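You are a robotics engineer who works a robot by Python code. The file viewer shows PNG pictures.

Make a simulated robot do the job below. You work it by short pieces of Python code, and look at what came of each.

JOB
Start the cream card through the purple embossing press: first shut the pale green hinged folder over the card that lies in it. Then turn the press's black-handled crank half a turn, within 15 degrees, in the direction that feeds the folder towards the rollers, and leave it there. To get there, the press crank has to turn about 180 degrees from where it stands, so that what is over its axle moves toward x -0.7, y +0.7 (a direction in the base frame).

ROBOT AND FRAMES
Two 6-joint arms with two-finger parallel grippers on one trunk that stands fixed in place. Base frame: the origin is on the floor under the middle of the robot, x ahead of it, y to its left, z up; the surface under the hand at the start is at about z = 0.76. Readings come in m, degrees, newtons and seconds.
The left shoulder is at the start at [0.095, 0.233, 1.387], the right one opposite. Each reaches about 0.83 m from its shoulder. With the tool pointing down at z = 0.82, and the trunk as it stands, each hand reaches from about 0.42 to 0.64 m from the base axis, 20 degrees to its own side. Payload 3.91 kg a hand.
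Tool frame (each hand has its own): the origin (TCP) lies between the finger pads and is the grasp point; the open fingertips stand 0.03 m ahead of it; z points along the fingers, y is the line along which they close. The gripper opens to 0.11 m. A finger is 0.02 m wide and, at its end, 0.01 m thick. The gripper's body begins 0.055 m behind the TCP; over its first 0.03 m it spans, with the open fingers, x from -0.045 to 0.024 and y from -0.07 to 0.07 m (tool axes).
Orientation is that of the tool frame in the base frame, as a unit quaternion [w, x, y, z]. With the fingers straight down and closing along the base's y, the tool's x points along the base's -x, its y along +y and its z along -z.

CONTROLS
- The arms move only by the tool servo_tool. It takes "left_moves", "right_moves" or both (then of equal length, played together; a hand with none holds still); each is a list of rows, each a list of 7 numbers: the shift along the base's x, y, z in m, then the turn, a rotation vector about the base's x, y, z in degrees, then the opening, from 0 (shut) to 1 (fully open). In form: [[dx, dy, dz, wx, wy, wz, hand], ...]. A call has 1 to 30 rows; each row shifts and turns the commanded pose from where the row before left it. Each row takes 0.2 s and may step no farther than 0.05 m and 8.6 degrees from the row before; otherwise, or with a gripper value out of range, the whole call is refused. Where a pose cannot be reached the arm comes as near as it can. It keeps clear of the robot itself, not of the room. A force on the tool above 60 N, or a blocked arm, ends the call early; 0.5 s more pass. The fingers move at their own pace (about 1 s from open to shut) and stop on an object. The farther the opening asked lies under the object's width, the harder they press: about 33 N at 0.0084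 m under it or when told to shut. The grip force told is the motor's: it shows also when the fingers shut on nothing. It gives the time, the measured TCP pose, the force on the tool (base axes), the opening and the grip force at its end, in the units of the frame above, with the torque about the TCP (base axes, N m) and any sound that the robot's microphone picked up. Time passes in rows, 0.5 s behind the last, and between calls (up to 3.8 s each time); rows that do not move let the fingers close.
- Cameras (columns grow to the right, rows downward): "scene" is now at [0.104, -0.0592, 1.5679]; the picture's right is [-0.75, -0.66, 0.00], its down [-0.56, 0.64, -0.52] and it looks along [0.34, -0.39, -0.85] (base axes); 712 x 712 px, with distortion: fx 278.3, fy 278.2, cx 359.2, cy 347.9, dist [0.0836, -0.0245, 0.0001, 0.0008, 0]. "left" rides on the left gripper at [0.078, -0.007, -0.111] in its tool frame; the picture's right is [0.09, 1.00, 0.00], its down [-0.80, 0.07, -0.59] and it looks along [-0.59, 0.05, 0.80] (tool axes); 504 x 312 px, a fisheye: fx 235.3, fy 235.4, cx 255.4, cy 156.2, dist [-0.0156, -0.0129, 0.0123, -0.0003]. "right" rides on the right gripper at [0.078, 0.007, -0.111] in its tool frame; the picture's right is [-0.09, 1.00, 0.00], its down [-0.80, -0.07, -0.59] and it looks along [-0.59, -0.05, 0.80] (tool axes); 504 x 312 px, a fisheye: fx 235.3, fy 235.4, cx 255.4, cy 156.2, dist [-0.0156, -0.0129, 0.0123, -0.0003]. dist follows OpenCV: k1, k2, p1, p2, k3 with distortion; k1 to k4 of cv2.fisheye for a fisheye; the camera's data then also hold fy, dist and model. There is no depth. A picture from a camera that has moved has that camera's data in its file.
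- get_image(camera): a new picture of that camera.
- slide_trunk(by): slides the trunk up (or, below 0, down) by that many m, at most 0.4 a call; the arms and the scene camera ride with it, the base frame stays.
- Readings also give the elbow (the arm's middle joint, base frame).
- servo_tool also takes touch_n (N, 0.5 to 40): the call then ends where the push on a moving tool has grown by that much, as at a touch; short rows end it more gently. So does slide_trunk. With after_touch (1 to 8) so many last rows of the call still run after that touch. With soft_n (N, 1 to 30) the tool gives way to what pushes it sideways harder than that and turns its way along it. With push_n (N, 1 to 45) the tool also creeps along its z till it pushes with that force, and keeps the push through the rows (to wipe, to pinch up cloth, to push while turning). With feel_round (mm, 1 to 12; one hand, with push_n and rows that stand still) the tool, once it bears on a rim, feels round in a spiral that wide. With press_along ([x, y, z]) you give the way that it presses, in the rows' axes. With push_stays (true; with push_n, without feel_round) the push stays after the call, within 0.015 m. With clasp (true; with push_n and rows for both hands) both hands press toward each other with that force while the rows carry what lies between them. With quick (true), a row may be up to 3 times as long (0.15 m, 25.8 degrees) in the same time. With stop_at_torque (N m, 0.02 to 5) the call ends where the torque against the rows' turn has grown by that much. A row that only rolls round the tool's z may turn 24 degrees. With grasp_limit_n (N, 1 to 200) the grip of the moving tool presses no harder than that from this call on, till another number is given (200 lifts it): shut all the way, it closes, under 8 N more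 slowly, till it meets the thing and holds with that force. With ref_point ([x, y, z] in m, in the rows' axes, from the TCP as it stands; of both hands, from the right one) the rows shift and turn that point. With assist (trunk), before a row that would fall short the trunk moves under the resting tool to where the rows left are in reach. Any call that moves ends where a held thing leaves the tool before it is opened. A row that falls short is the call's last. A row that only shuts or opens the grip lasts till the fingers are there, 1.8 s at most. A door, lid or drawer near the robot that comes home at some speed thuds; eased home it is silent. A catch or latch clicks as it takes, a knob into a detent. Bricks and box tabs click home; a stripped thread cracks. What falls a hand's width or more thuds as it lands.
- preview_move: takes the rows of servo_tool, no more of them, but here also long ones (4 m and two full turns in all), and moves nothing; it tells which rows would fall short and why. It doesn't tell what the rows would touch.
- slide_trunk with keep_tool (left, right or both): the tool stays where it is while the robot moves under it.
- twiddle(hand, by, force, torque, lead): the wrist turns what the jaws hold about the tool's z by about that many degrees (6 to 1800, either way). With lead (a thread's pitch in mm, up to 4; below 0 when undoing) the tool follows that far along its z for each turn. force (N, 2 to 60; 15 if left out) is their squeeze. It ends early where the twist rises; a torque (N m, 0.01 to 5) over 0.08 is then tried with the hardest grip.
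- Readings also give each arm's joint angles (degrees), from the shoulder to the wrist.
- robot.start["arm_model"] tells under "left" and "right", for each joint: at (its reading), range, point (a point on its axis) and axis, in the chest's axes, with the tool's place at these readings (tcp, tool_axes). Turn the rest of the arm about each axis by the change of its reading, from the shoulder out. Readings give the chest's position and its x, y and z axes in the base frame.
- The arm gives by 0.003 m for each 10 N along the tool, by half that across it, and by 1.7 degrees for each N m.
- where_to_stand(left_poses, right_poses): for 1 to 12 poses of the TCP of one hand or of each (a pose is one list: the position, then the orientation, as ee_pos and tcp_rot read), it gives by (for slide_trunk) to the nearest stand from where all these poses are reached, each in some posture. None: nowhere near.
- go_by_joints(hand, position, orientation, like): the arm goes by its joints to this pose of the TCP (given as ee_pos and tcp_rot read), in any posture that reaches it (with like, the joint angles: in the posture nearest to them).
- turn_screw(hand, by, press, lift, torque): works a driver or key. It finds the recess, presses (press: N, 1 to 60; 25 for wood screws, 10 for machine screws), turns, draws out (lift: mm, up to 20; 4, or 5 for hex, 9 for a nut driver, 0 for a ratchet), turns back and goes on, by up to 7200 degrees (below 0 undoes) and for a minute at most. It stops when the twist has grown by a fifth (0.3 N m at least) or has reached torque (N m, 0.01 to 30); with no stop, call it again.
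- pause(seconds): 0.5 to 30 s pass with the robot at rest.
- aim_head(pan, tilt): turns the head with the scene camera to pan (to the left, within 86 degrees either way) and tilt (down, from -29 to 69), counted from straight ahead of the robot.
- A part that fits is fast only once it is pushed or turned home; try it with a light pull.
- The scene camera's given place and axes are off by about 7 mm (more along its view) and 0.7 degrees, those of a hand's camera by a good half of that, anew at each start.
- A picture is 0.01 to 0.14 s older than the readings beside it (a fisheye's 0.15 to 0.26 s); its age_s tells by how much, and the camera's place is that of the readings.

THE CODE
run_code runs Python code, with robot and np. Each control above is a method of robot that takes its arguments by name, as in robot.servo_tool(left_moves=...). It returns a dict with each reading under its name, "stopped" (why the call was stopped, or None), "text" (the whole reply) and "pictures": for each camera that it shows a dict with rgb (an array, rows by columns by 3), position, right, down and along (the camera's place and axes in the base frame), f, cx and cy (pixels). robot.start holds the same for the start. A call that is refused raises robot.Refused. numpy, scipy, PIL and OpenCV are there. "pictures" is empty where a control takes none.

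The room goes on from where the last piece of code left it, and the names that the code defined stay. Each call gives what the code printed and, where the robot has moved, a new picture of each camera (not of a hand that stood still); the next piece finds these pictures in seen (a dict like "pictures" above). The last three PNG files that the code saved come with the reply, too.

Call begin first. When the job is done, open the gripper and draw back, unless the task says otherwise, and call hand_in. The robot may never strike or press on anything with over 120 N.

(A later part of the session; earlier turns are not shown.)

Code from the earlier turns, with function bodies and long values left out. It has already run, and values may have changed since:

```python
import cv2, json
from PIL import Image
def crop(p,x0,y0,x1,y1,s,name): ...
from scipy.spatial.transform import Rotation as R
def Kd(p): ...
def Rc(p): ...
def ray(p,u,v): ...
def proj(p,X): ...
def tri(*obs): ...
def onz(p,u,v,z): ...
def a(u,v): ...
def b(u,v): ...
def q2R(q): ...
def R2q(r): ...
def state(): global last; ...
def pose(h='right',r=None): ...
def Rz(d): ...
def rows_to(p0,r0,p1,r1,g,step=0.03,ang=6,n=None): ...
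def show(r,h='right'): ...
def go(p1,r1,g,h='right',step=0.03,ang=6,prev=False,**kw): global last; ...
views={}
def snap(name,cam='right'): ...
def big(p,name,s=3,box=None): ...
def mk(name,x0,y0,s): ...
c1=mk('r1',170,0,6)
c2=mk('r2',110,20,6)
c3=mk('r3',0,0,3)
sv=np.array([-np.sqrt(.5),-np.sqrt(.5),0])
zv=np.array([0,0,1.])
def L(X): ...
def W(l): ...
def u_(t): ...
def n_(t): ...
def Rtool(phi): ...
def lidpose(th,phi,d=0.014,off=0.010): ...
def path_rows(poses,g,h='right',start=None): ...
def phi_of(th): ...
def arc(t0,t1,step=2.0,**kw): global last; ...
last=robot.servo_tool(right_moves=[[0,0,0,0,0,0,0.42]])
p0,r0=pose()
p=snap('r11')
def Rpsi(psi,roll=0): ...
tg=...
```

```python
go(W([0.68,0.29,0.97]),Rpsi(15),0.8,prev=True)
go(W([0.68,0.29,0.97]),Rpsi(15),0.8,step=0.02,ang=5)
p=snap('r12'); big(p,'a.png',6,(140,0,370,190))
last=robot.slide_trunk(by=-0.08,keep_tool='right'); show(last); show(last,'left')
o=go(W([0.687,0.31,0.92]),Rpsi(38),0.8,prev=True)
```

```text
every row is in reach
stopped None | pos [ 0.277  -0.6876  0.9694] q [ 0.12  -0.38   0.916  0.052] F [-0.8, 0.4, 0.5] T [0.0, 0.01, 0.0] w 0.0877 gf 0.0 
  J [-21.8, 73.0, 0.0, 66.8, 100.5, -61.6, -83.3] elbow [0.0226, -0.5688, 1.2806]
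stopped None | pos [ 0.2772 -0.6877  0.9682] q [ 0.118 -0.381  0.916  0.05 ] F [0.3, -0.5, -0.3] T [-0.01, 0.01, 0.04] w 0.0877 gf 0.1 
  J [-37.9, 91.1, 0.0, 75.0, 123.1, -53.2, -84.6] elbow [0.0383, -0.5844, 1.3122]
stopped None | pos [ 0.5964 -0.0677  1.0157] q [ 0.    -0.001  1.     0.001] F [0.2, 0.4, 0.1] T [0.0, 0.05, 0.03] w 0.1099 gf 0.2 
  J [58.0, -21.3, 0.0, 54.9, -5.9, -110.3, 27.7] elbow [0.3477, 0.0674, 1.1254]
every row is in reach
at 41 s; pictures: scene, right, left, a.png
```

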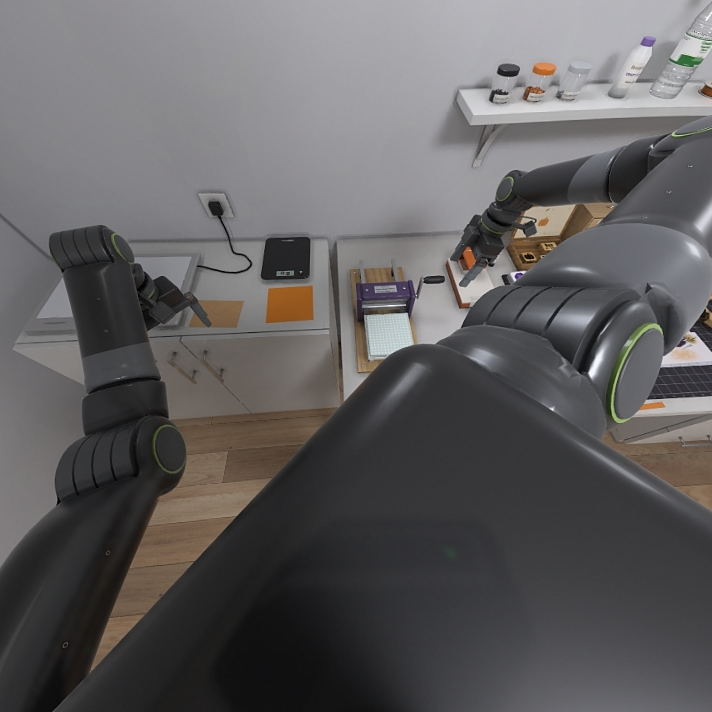

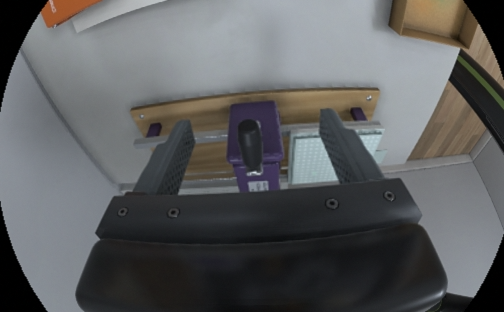

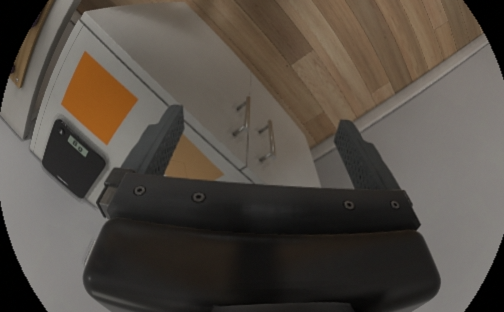

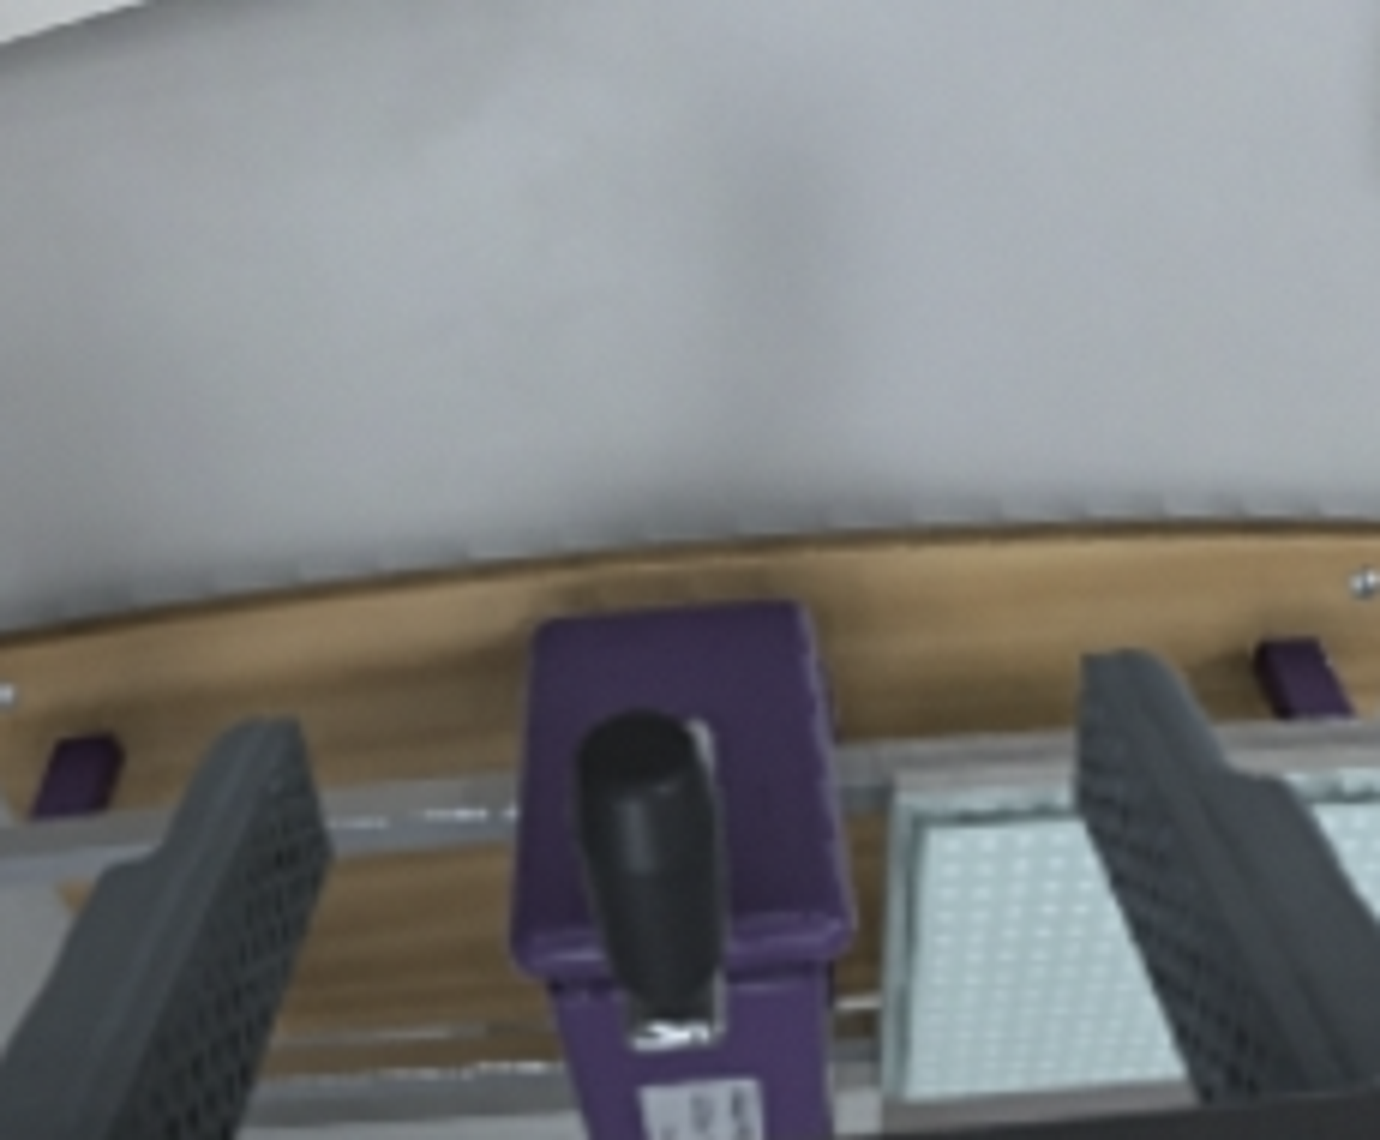

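```python
p=snap('r13')
def tile(items,name,s=8,cols=2):
    ims=[]
    for nm,(x0,y0) in items:
        ims.append(cv2.resize(views[nm]['rgb'][y0:y0+60,x0:x0+100],None,fx=s,fy=s,interpolation=cv2.INTER_CUBIC))
    while len(ims)%cols: ims.append(np.zeros_like(ims[0]))
    Image.fromarray(np.vstack([np.hstack(ims[i:i+cols]) for i in range(0,len(ims),cols)])).save(name)
tile([('r7',(90,0)),('r9',(60,0)),('r1',(150,105)),('r0',(130,25))],'a.png')
print(proj(views['r12'],W([0.6879,0.2557,0.9124])),proj(views['r11'],W([0.6879,0.2557,0.9124])))
```

```text
[[246.9368 126.7222]] [[140.8136  57.0702]]
at 41 s; pictures: a.png
```

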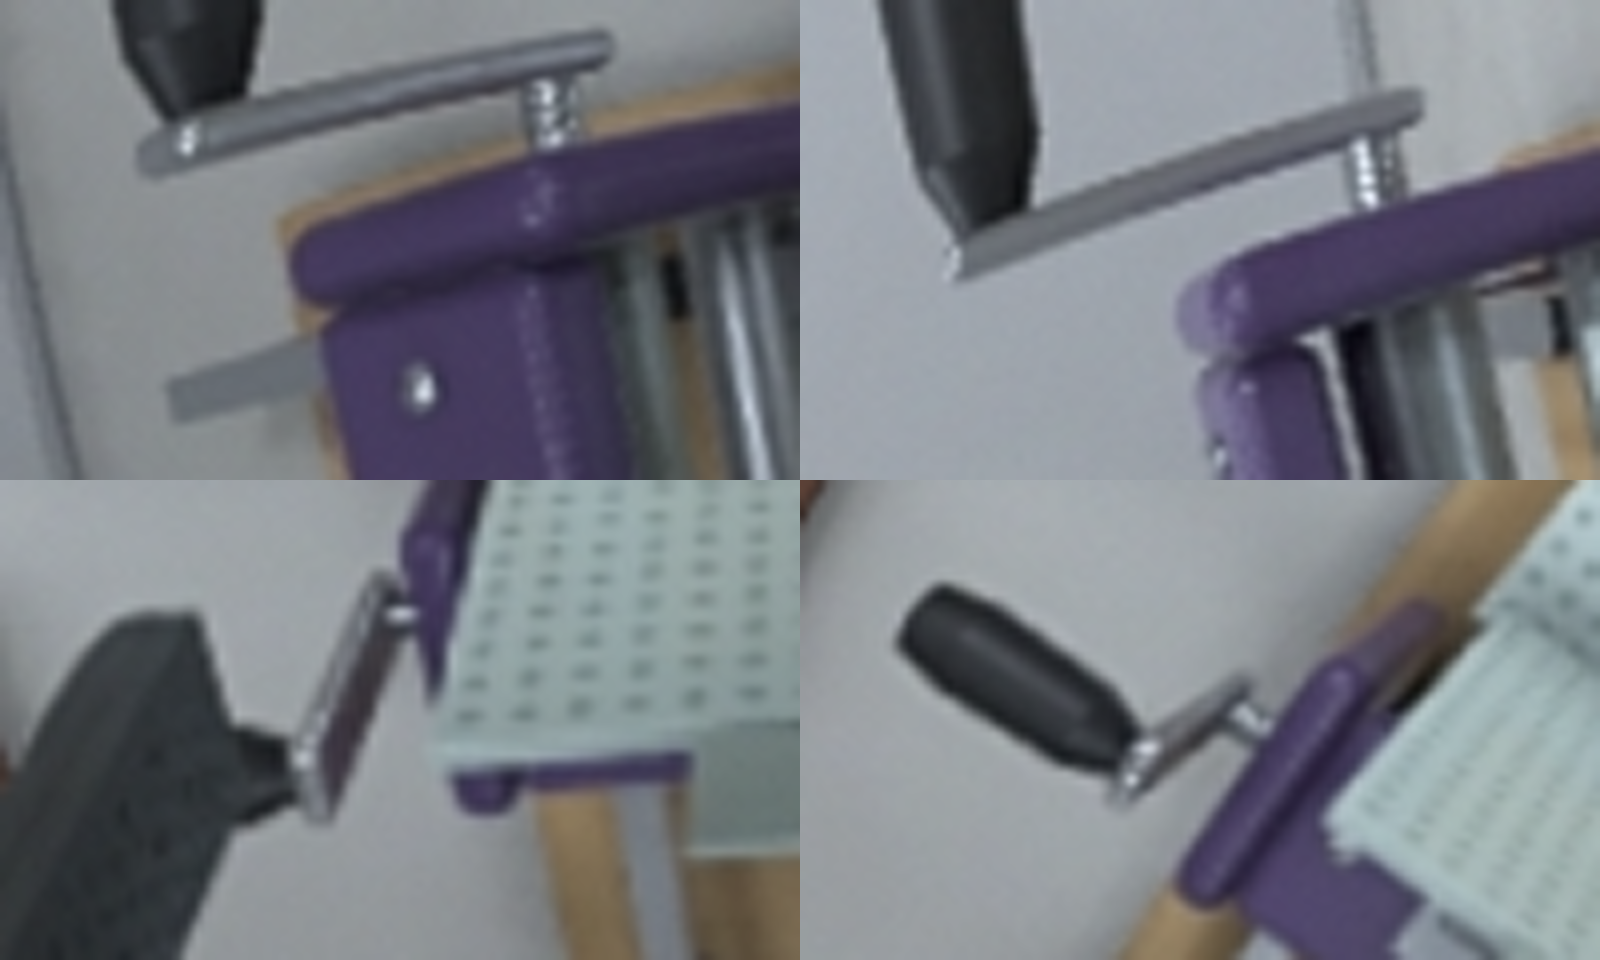

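```python
t7=mk('r7',90,0,8); t9=lambda u,v:mk('r9',60,0,8)(u-800,v); t1=lambda u,v:mk('r1',150,105,8)(u,v-480); t0=lambda u,v:mk('r0',130,25,8)(u-800,v-480)
c11=mk('r11',110,0,5); c12=mk('r12',140,0,6)
for k,v in {'axle_at_arm':(t7(548,76),t9(1372,135),t1(385,615),t0(1230,712)),
 'axle_at_plate':(t7(556,150),t9(1385,205),t0(1265,735)),
 'root':(t7(205,116),t9(995,230),t1(295,768),t0(1128,755),c11(240,595)),
 'end':(b(122,208),c2(497,85),c3(506,260),c11(162,285),c12(638,748)),
 'screwNR':(c1(182,71),c2(1294,253),c3(994,292),c11(1080,396),c12(1365,582),mk('r9',130,0,5)(791,25),mk('r10',130,0,5)(744,28),mk('r7',130,0,5)(1006,33)),
 'paper corner':(c3(197,100),c2(0,0) if 0 else mk('r2',0,0,3)(270,22)),
 }.items():
    X,e=tri(*v); print(k,L(X),e)
# handle diameter
Xm=W([0.688,0.235,0.9124]); o,r1_=ray(*c12(577,810)); o,r2_=ray(*c12(720,800))
print('diam',np.arccos(r1_@r2_)*np.linalg.norm(Xm-o))
```

```text
axle_at_arm [0.6875 0.1906 0.8486] [0.0018, 0.0012, 0.003, 0.0016]
axle_at_plate [0.6897 0.1782 0.848 ] [0.0016, 0.0009, 0.0018]
root [0.6878 0.1964 0.9107] [0.0016, 0.0012, 0.0028, 0.0008, 0.0008]
end [0.6886 0.2557 0.91  ] [0.0006, 0.0003, 0.001, 0.0006, 0.0005]
screwNR [0.4995 0.172  0.771 ] [0.004, 0.0005, 0.0003, 0.0016, 0.0015, 0.0014, 0.0011, 0.0015]
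paper corner [0.9071 0.3525 0.7929] [0.001, 0.001]
diam 0.02189084558042928
at 41 s; pictures: none, as the robot has not moved
```

```python
AX=np.array([0.688,0.230,0.8485]); RC=0.062; PSI=18; RG=Rpsi(PSI); tz=RG.apply([0,0,1])
def crankpose(al,back=0.017):
    a=np.radians(al); return W(AX+RC*np.array([-np.sin(a),0,np.cos(a)]))-tz*back,RG
tg=[crankpose(0,0.06)]+[crankpose(a) for a in range(0,191,19)]
print(robot.preview_move(right_moves=path_rows(tg,0.5))['text'][:500])
go(*crankpose(0,0.06),0.5,step=0.015)
go(*crankpose(0),0.5,step=0.008,touch_n=4)
print('err',L(pose()[0]-crankpose(0)[0]))
p=snap('r14'); big(p,'a.png',6,(140,0,370,190))
```

```text
every row is in reach
stopped None | pos [ 0.31   -0.6616  0.9692] q [ 0.145 -0.375  0.913  0.059] F [-0.3, -0.3, -0.6] T [-0.02, -0.02, -0.03] w 0.0544 gf 0.0 
  J [-31.5, 88.4, 0.0, 77.9, 118.1, -54.7, -78.4] elbow [0.04, -0.5805, 1.2963]
stopped None | pos [ 0.3204 -0.6504  0.9277] q [ 0.146 -0.379  0.912  0.061] F [-0.2, 0.2, -1.1] T [-0.02, 0.0, -0.05] w 0.0544 gf 0.0 
  J [-21.7, 77.5, 0.0, 75.6, 103.3, -60.5, -74.8] elbow [0.0345, -0.5752, 1.2248]
err [-0.0015 -0.0019  0.001 ]
at 45 s; pictures: scene, right, a.png
```

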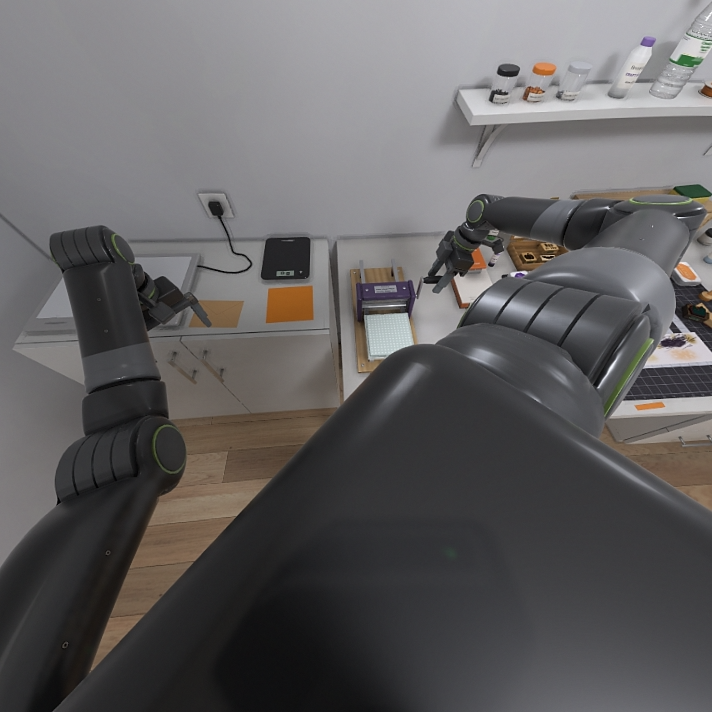

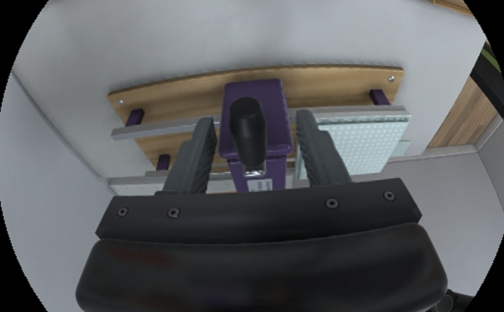

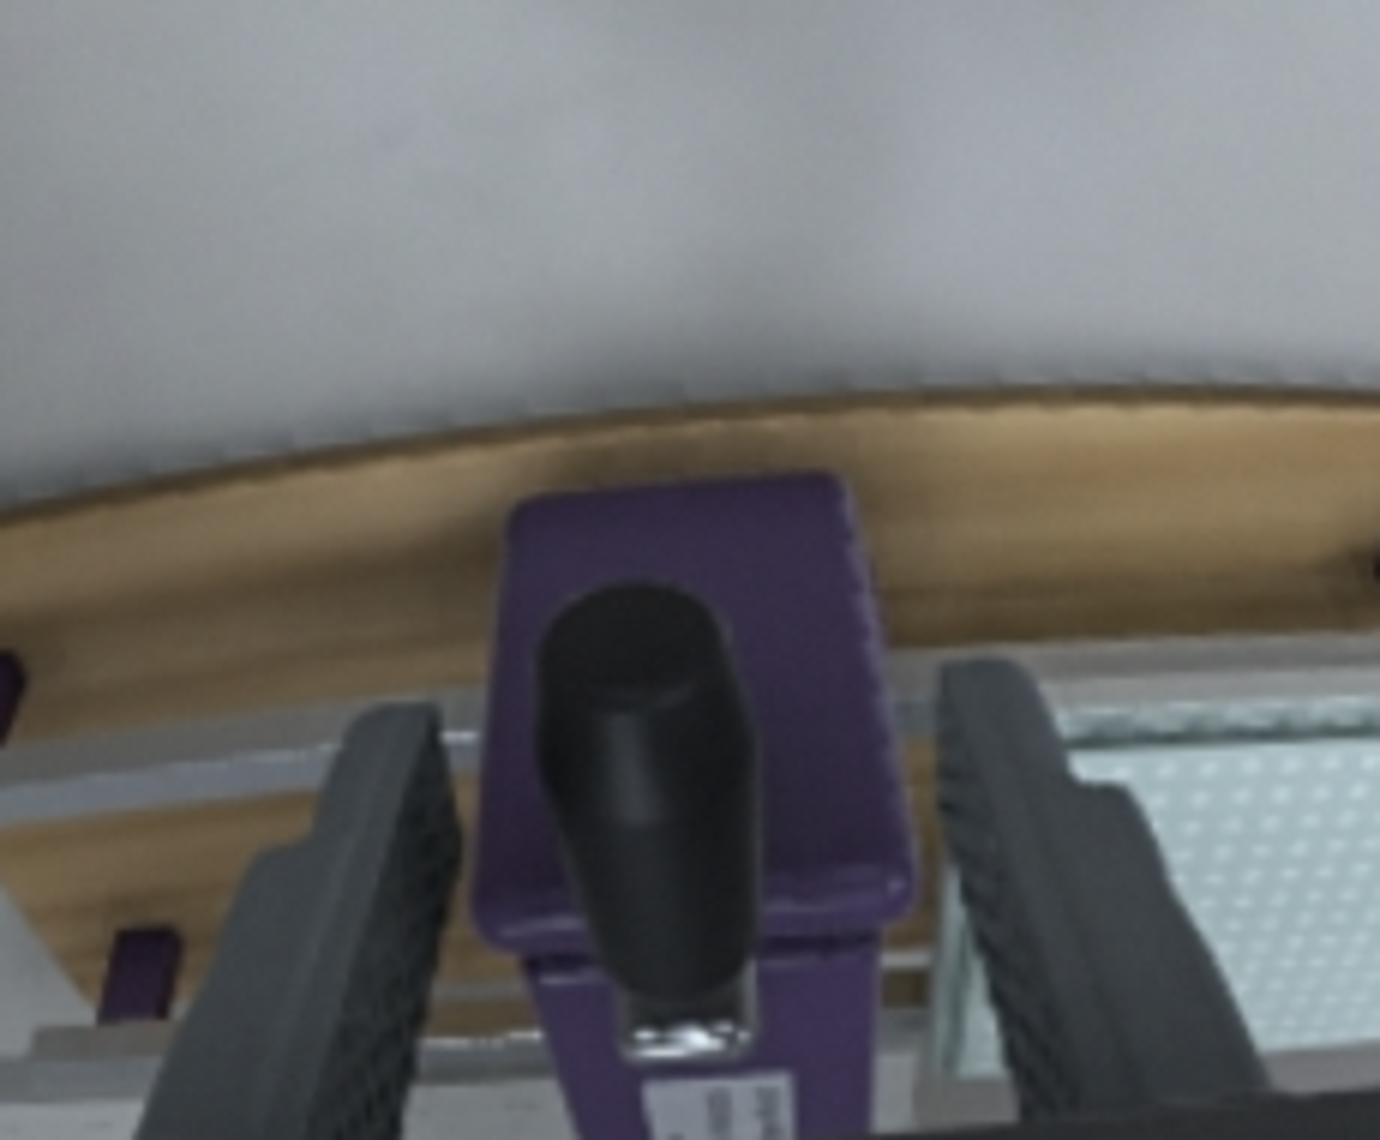

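```python
AX[0]=0.6905
go(*crankpose(0),0.5,step=0.008)
print('err',L(pose()[0]-crankpose(0)[0]))
last=robot.servo_tool(right_moves=[[0,0,0,0,0,0,0.30]]); show(last)
p=snap('r15'); big(p,'a.png',6,(140,0,370,190))
```

```text
stopped None | pos [ 0.3216 -0.656   0.9246] q [ 0.145 -0.379  0.912  0.061] F [0.2, -0.1, 0.4] T [-0.04, -0.04, 0.0] w 0.0544 gf 0.0 
  J [-20.3, 76.6, 0.0, 73.9, 102.6, -61.7, -75.7] elbow [0.038, -0.5743, 1.2202]
err [ 0.0008  0.0012 -0.0021]
stopped None | pos [ 0.3207 -0.6553  0.924 ] q [ 0.145 -0.376  0.913  0.059] F [-0.1, -0.6, -0.1] T [0.0, 0.0, 0.01] w 0.0325 gf 0.0 
  J [-20.5, 76.7, 0.0, 74.1, 102.5, -61.3, -75.1] elbow [0.0365, -0.5728, 1.2199]
at 47 s; pictures: scene, right, a.png
```

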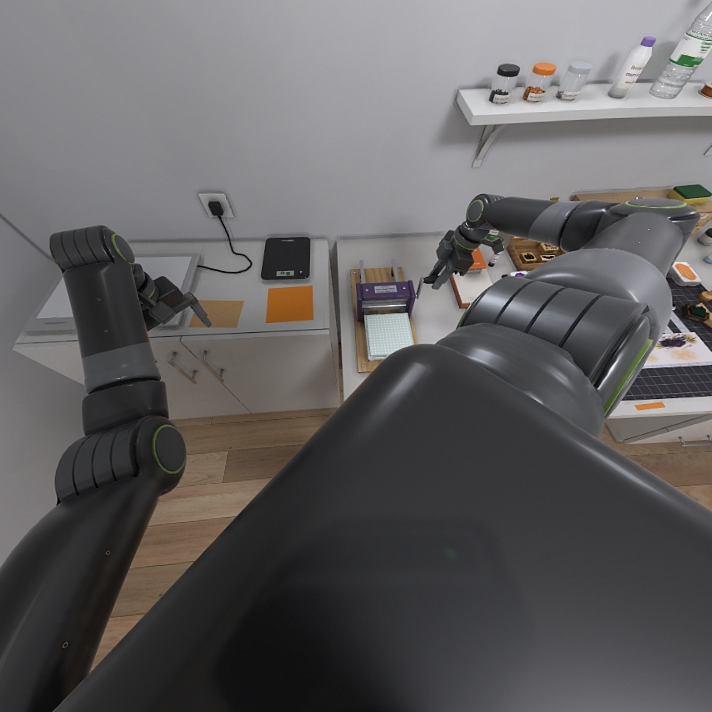

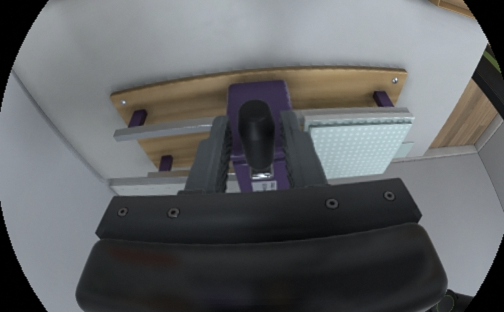

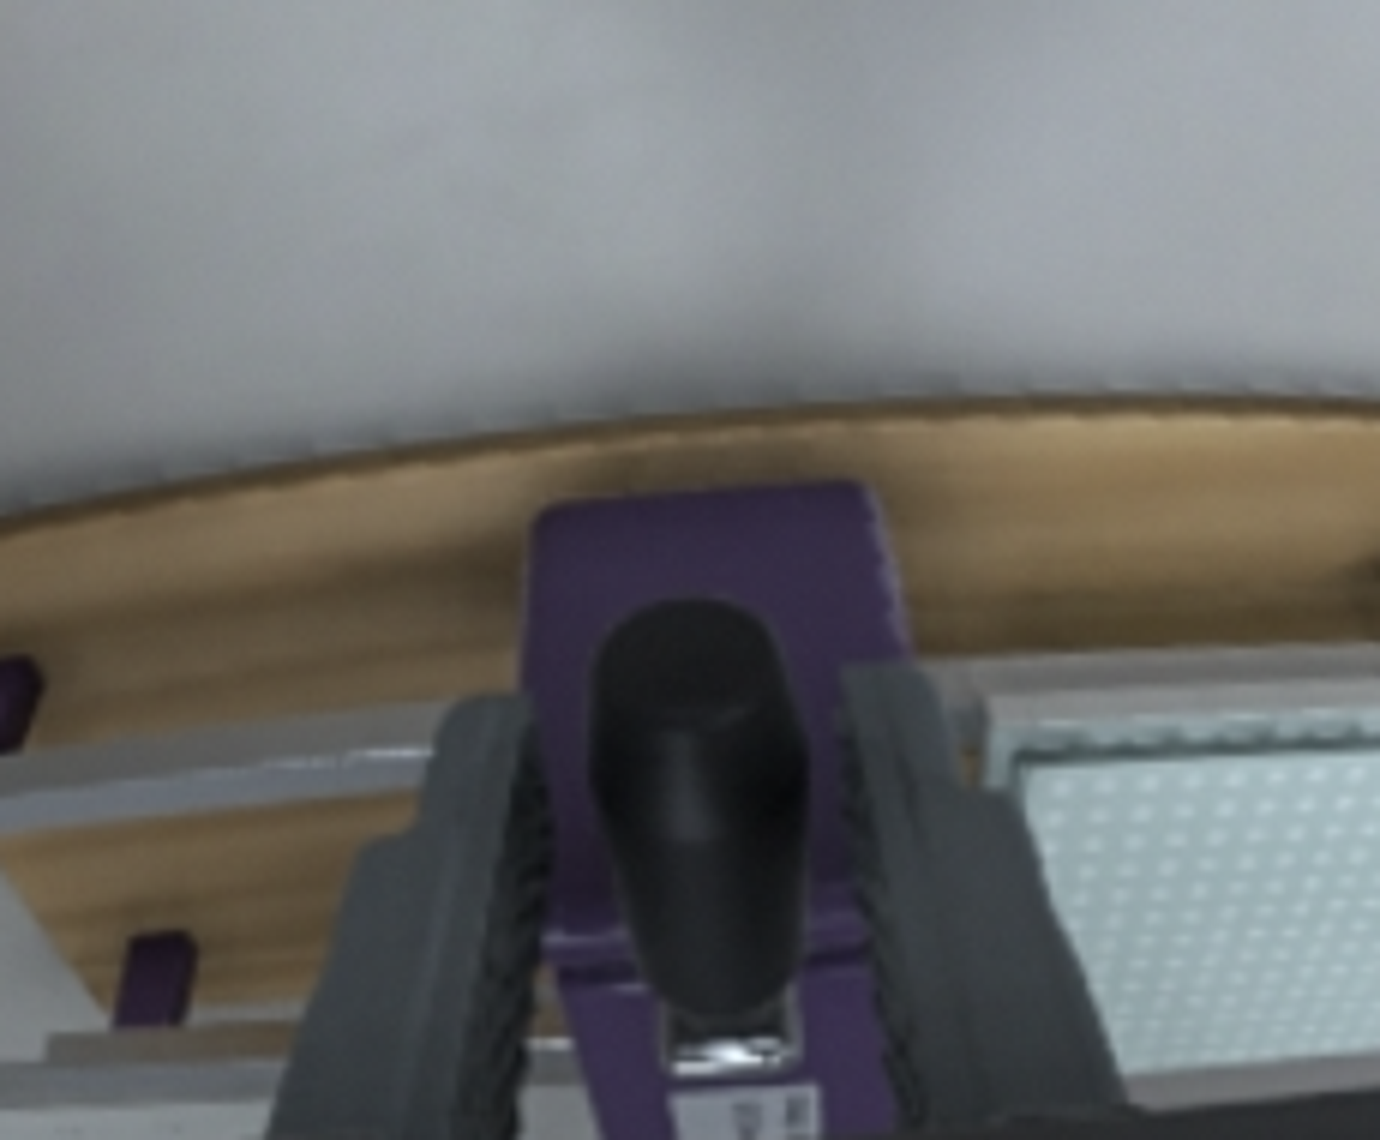

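```python
last=robot.servo_tool(right_moves=[[0,0,0.0015,0,0,0,0.30]])
last=robot.servo_tool(right_moves=[[0,0,0,0,0,0,0]]*3,grasp_limit_n=30); show(last)
PG=pose()[0].copy(); print('grip at',L(PG))
CEN=L(PG)-[0,0,RC]
def ang():
    d=L(pose()[0])-CEN; return np.degrees(np.arctan2(-d[0],d[2]))%360,np.hypot(d[0],d[2]),d[1]
def turn(a0,a1,step=3,**kw):
    global last
    n=int(np.ceil(abs(a1-a0)/step)); A=np.radians(np.linspace(a0,a1,n+1))
    pts=[W(RC*np.array([-np.sin(a),0,np.cos(a)])) for a in A]
    rows=[list(pts[i+1]-pts[i])+[0,0,0,0] for i in range(n)]+[[0]*7]*3
    last=robot.servo_tool(right_moves=rows,**kw); show(last)
    F=L(last['right_force']); a=np.radians(a1)
    print('angle,r,ds',ang(),'F tang',F@[-np.cos(a),0,-np.sin(a)],'F rad',F@[-np.sin(a),0,np.cos(a)],'F ax',F[1], [l for l in last['text'].split('\n') if 'sound' in l or 'heard' in l])
turn(0,30,touch_n=25)
p=snap('r16'); big(p,'a.png',5,(140,0,440,200))
```

```text
stopped None | pos [ 0.3206 -0.6552  0.9254] q [ 0.145 -0.376  0.913  0.062] F [-1.8, 2.4, 0.8] T [0.1, 0.09, 0.03] w 0.0224 gf 33.0 
  J [-20.5, 76.8, 0.0, 74.2, 102.7, -61.6, -75.1] elbow [0.0338, -0.5764, 1.2216]
grip at [0.69   0.2366 0.9254]
stopped None | pos [ 0.3008 -0.6344  0.9202] q [ 0.149 -0.378  0.912  0.053] F [3.2, -2.0, 2.2] T [-0.25, -0.25, 0.03] w 0.0223 gf 33.4 
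  J [-28.8, 79.5, 0.0, 81.4, 105.4, -53.2, -73.1] elbow [0.0168, -0.5754, 1.2473]
angle,r,ds (np.float64(26.813492503749128), np.float64(0.06364291005288815), np.float64(-0.0007071067811865728)) F tang -4.284336665618132 F rad 0.06677825724074182 F ax -0.8485281374238574 []
at 52 s; pictures: scene, right, a.png
```

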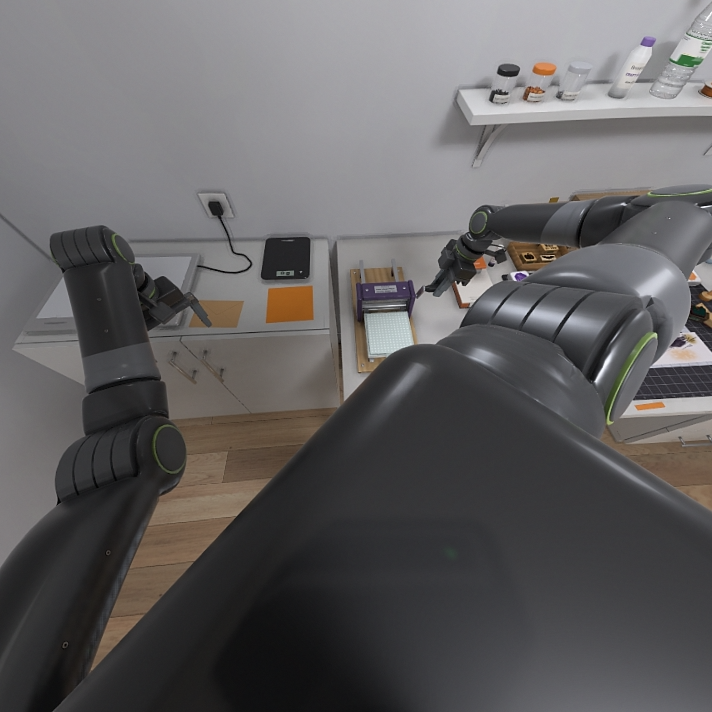

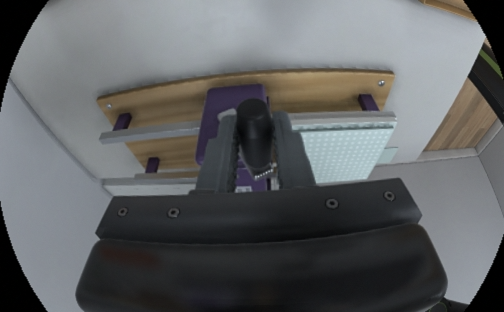

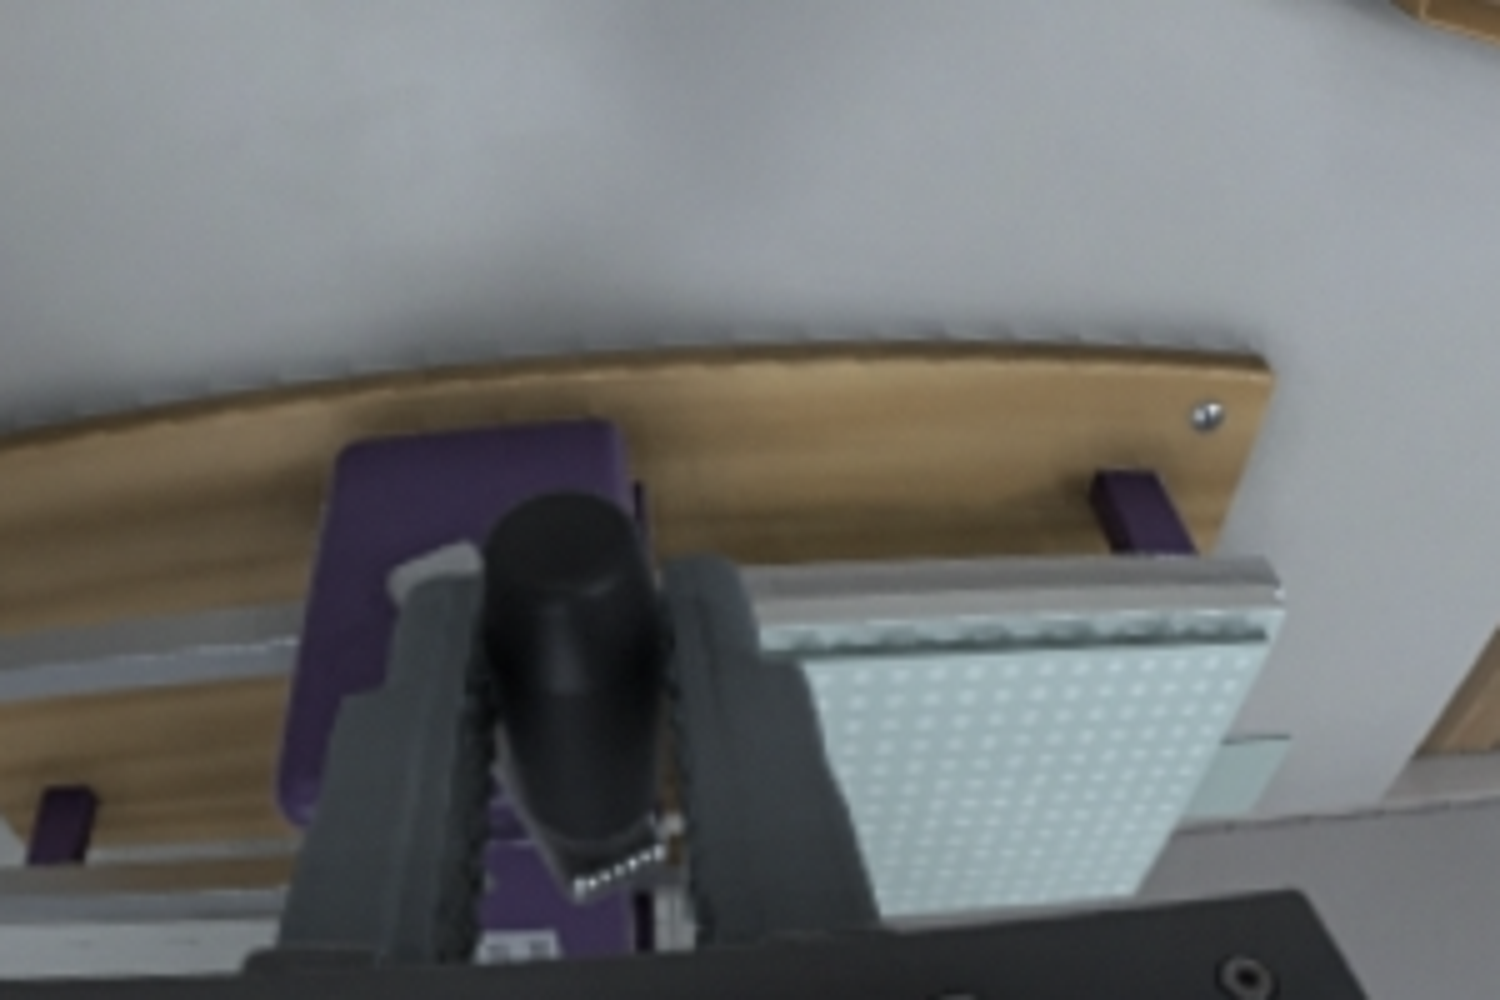

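```python
turn(30,60,touch_n=25)
if not last['stopped']: turn(60,90,touch_n=25)
p=snap('r17'); big(p,'a.png',5,(140,0,440,200))
```

```text
stopped None | pos [ 0.2853 -0.6186  0.8989] q [ 0.149 -0.378  0.912  0.05 ] F [4.3, -5.1, 3.5] T [-0.39, -0.32, 0.01] w 0.0227 gf 32.9 
  J [-31.6, 77.1, 0.0, 84.7, 102.1, -49.7, -71.5] elbow [0.0041, -0.5682, 1.2384]
angle,r,ds (np.float64(55.07511109994141), np.float64(0.06200850748082883), np.float64(-0.0009192388155424835)) F tang -6.354490784822309 F rad -4.006300895540468 F ax 0.5656854249492378 []
stopped None | pos [ 0.278  -0.6102  0.8683] q [ 0.148 -0.378  0.912  0.057] F [-1.5, 1.5, 3.6] T [-0.15, -0.18, -0.03] w 0.0223 gf 32.9 
  J [-28.3, 70.6, 0.0, 82.1, 96.2, -52.7, -72.2] elbow [0.0001, -0.558, 1.1961]
angle,r,ds (np.float64(85.47700447563318), np.float64(0.06213606038364522), np.float64(-0.001697056274847758)) F tang -3.6 F rad 2.121320343559643 F ax 5.551115123125783e-17 []
at 58 s; pictures: scene, right, a.png
```

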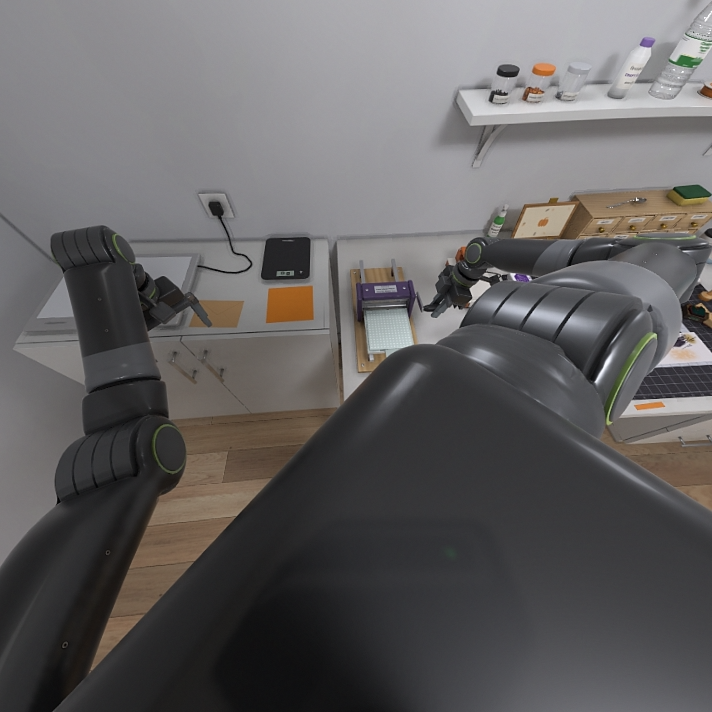

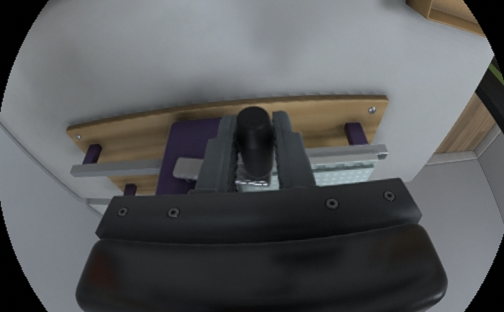

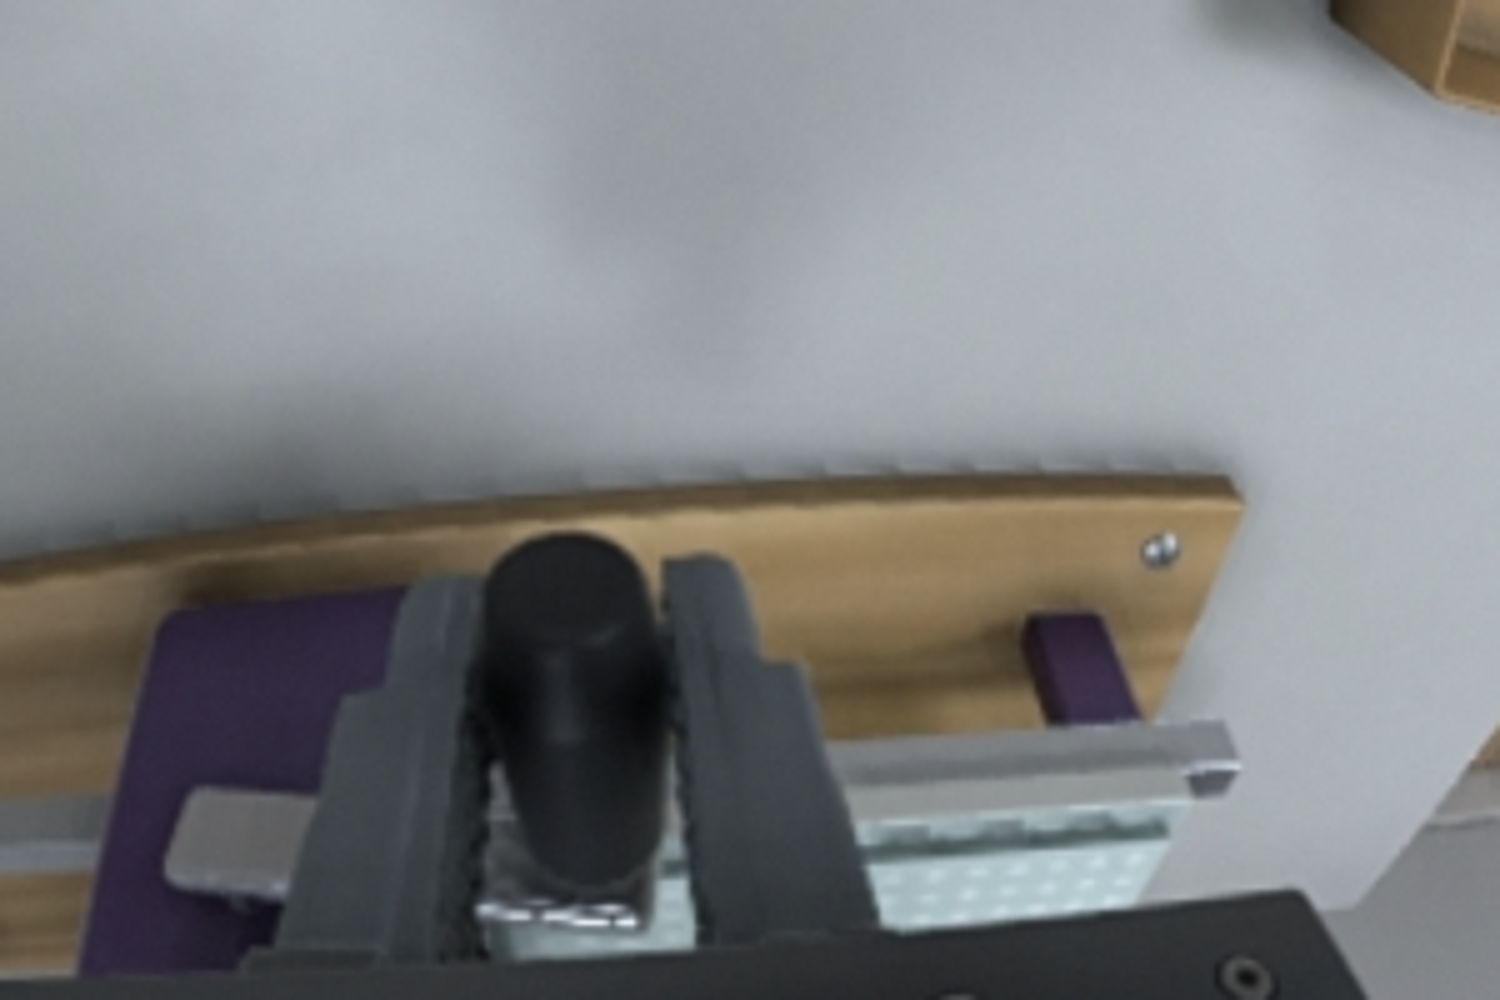

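```python
def ons(obs,s):
    o,r=ray(*obs); t=(s-o@sv)/(r@sv); return L(o+t*r)
def crank_angle(obs,s=0.2557,c=(0.6886,0.8485)):
    l=ons(obs,s); df,dz=l[0]-c[0],l[2]-c[1]
    return round(float(np.degrees(np.arctan2(-df,dz))),1),round(float(np.hypot(df,dz)),4),l
print('start',crank_angle(mk('r15',140,0,6)(688,655)),crank_angle(c12(638,748)))
print('r16',crank_angle(mk('r16',140,0,5)(562,541)))
print('r17',crank_angle(mk('r17',140,0,5)(566,587)))
turn(90,120,touch_n=25)
if not last['stopped']: turn(120,150,touch_n=25)
p=snap('r18'); big(p,'a.png',5,(140,0,440,200))
```

```text
start (-0.1, 0.0605, array([0.6887, 0.2557, 0.909 ])) (-0.2, 0.0608, array([0.6888, 0.2557, 0.9093]))
r16 (26.5, 0.0608, array([0.6614, 0.2557, 0.9029]))
r17 (80.4, 0.0629, array([0.6266, 0.2557, 0.859 ]))
stopped None | pos [ 0.2801 -0.6132  0.8338] q [ 0.147 -0.377  0.913  0.062] F [-9.9, 14.5, 0.0] T [-0.11, -0.17, 0.01] w 0.0227 gf 33.2 
  J [-22.7, 63.8, 0.0, 75.4, 91.2, -56.5, -75.9] elbow [0.0065, -0.5461, 1.1563]
angle,r,ds (np.float64(116.90335952704996), np.float64(0.06541624415999445), np.float64(-0.0010606601717798592)) F tang -8.626702730475875 F rad 14.941887430977385 F ax -3.252691193458119 []
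stopped None | pos [ 0.2925 -0.626   0.8038] q [ 0.147 -0.375  0.913  0.062] F [-14.5, 21.5, -10.9] T [-0.2, -0.33, -0.07] w 0.0223 gf 32.5 
  J [-15.4, 58.7, 0.0, 65.6, 87.7, -59.7, -81.5] elbow [0.0253, -0.5344, 1.1187]
angle,r,ds (np.float64(145.79138586275758), np.float64(0.07206805811175988), np.float64(-0.0007778174593051912)) F tang -16.595407685048606 F rad 22.167598962608235 F ax -4.949747468305833 []
at 63 s; pictures: scene, right, a.png
```

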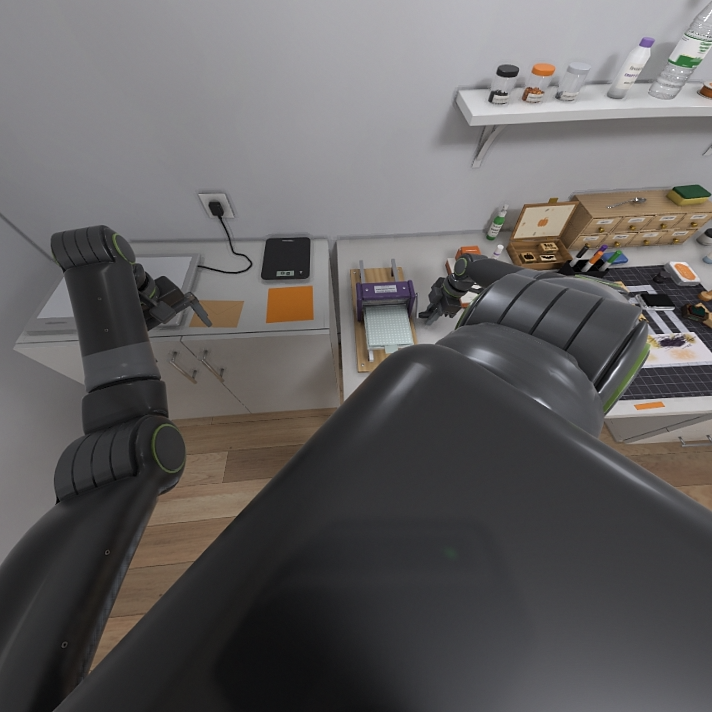

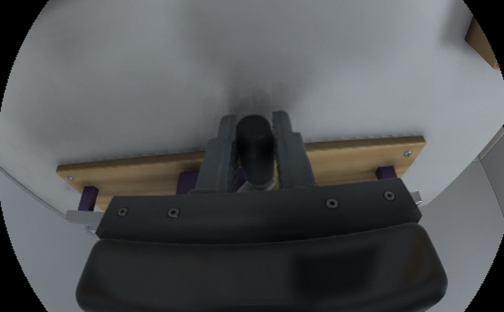

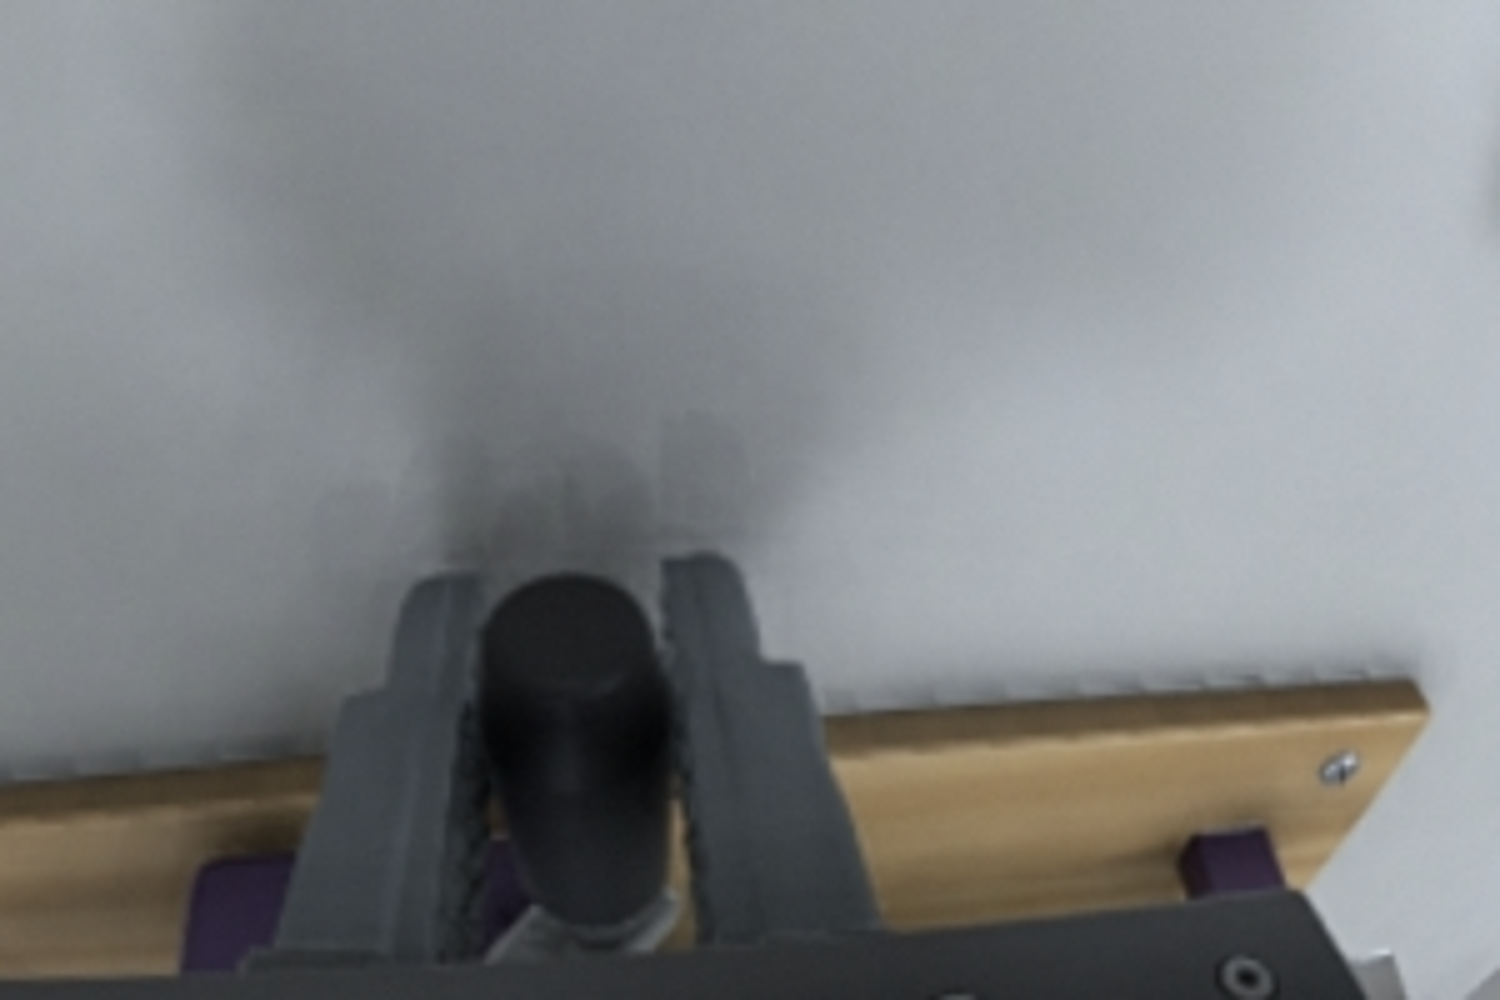

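```python
print('r18',crank_angle(mk('r18',140,0,5)(568,632)))
last=robot.servo_tool(right_moves=[[0,0,0,0,0,0,0.40]]+[[0,0,0,0,0,0,0.40]]*2); show(last)
print(L(pose()[0]),ang())
p=snap('r19'); big(p,'a.png',5,(140,0,440,200))
```

```text
r18 (138.5, 0.0626, array([0.6471, 0.2557, 0.8017]))
stopped None | pos [ 0.2921 -0.6272  0.8028] q [ 0.144 -0.376  0.914  0.058] F [0.0, 0.2, 0.3] T [0.02, 0.05, -0.02] w 0.0442 gf 0.0 
  J [-15.9, 58.7, 0.0, 66.5, 86.9, -59.2, -80.6] elbow [0.0255, -0.5334, 1.1228]
[0.65   0.237  0.8028] (np.float64(146.60448422497174), np.float64(0.07258433026487189), np.float64(0.0003535533905932309))
at 66 s; pictures: scene, right, a.png
```

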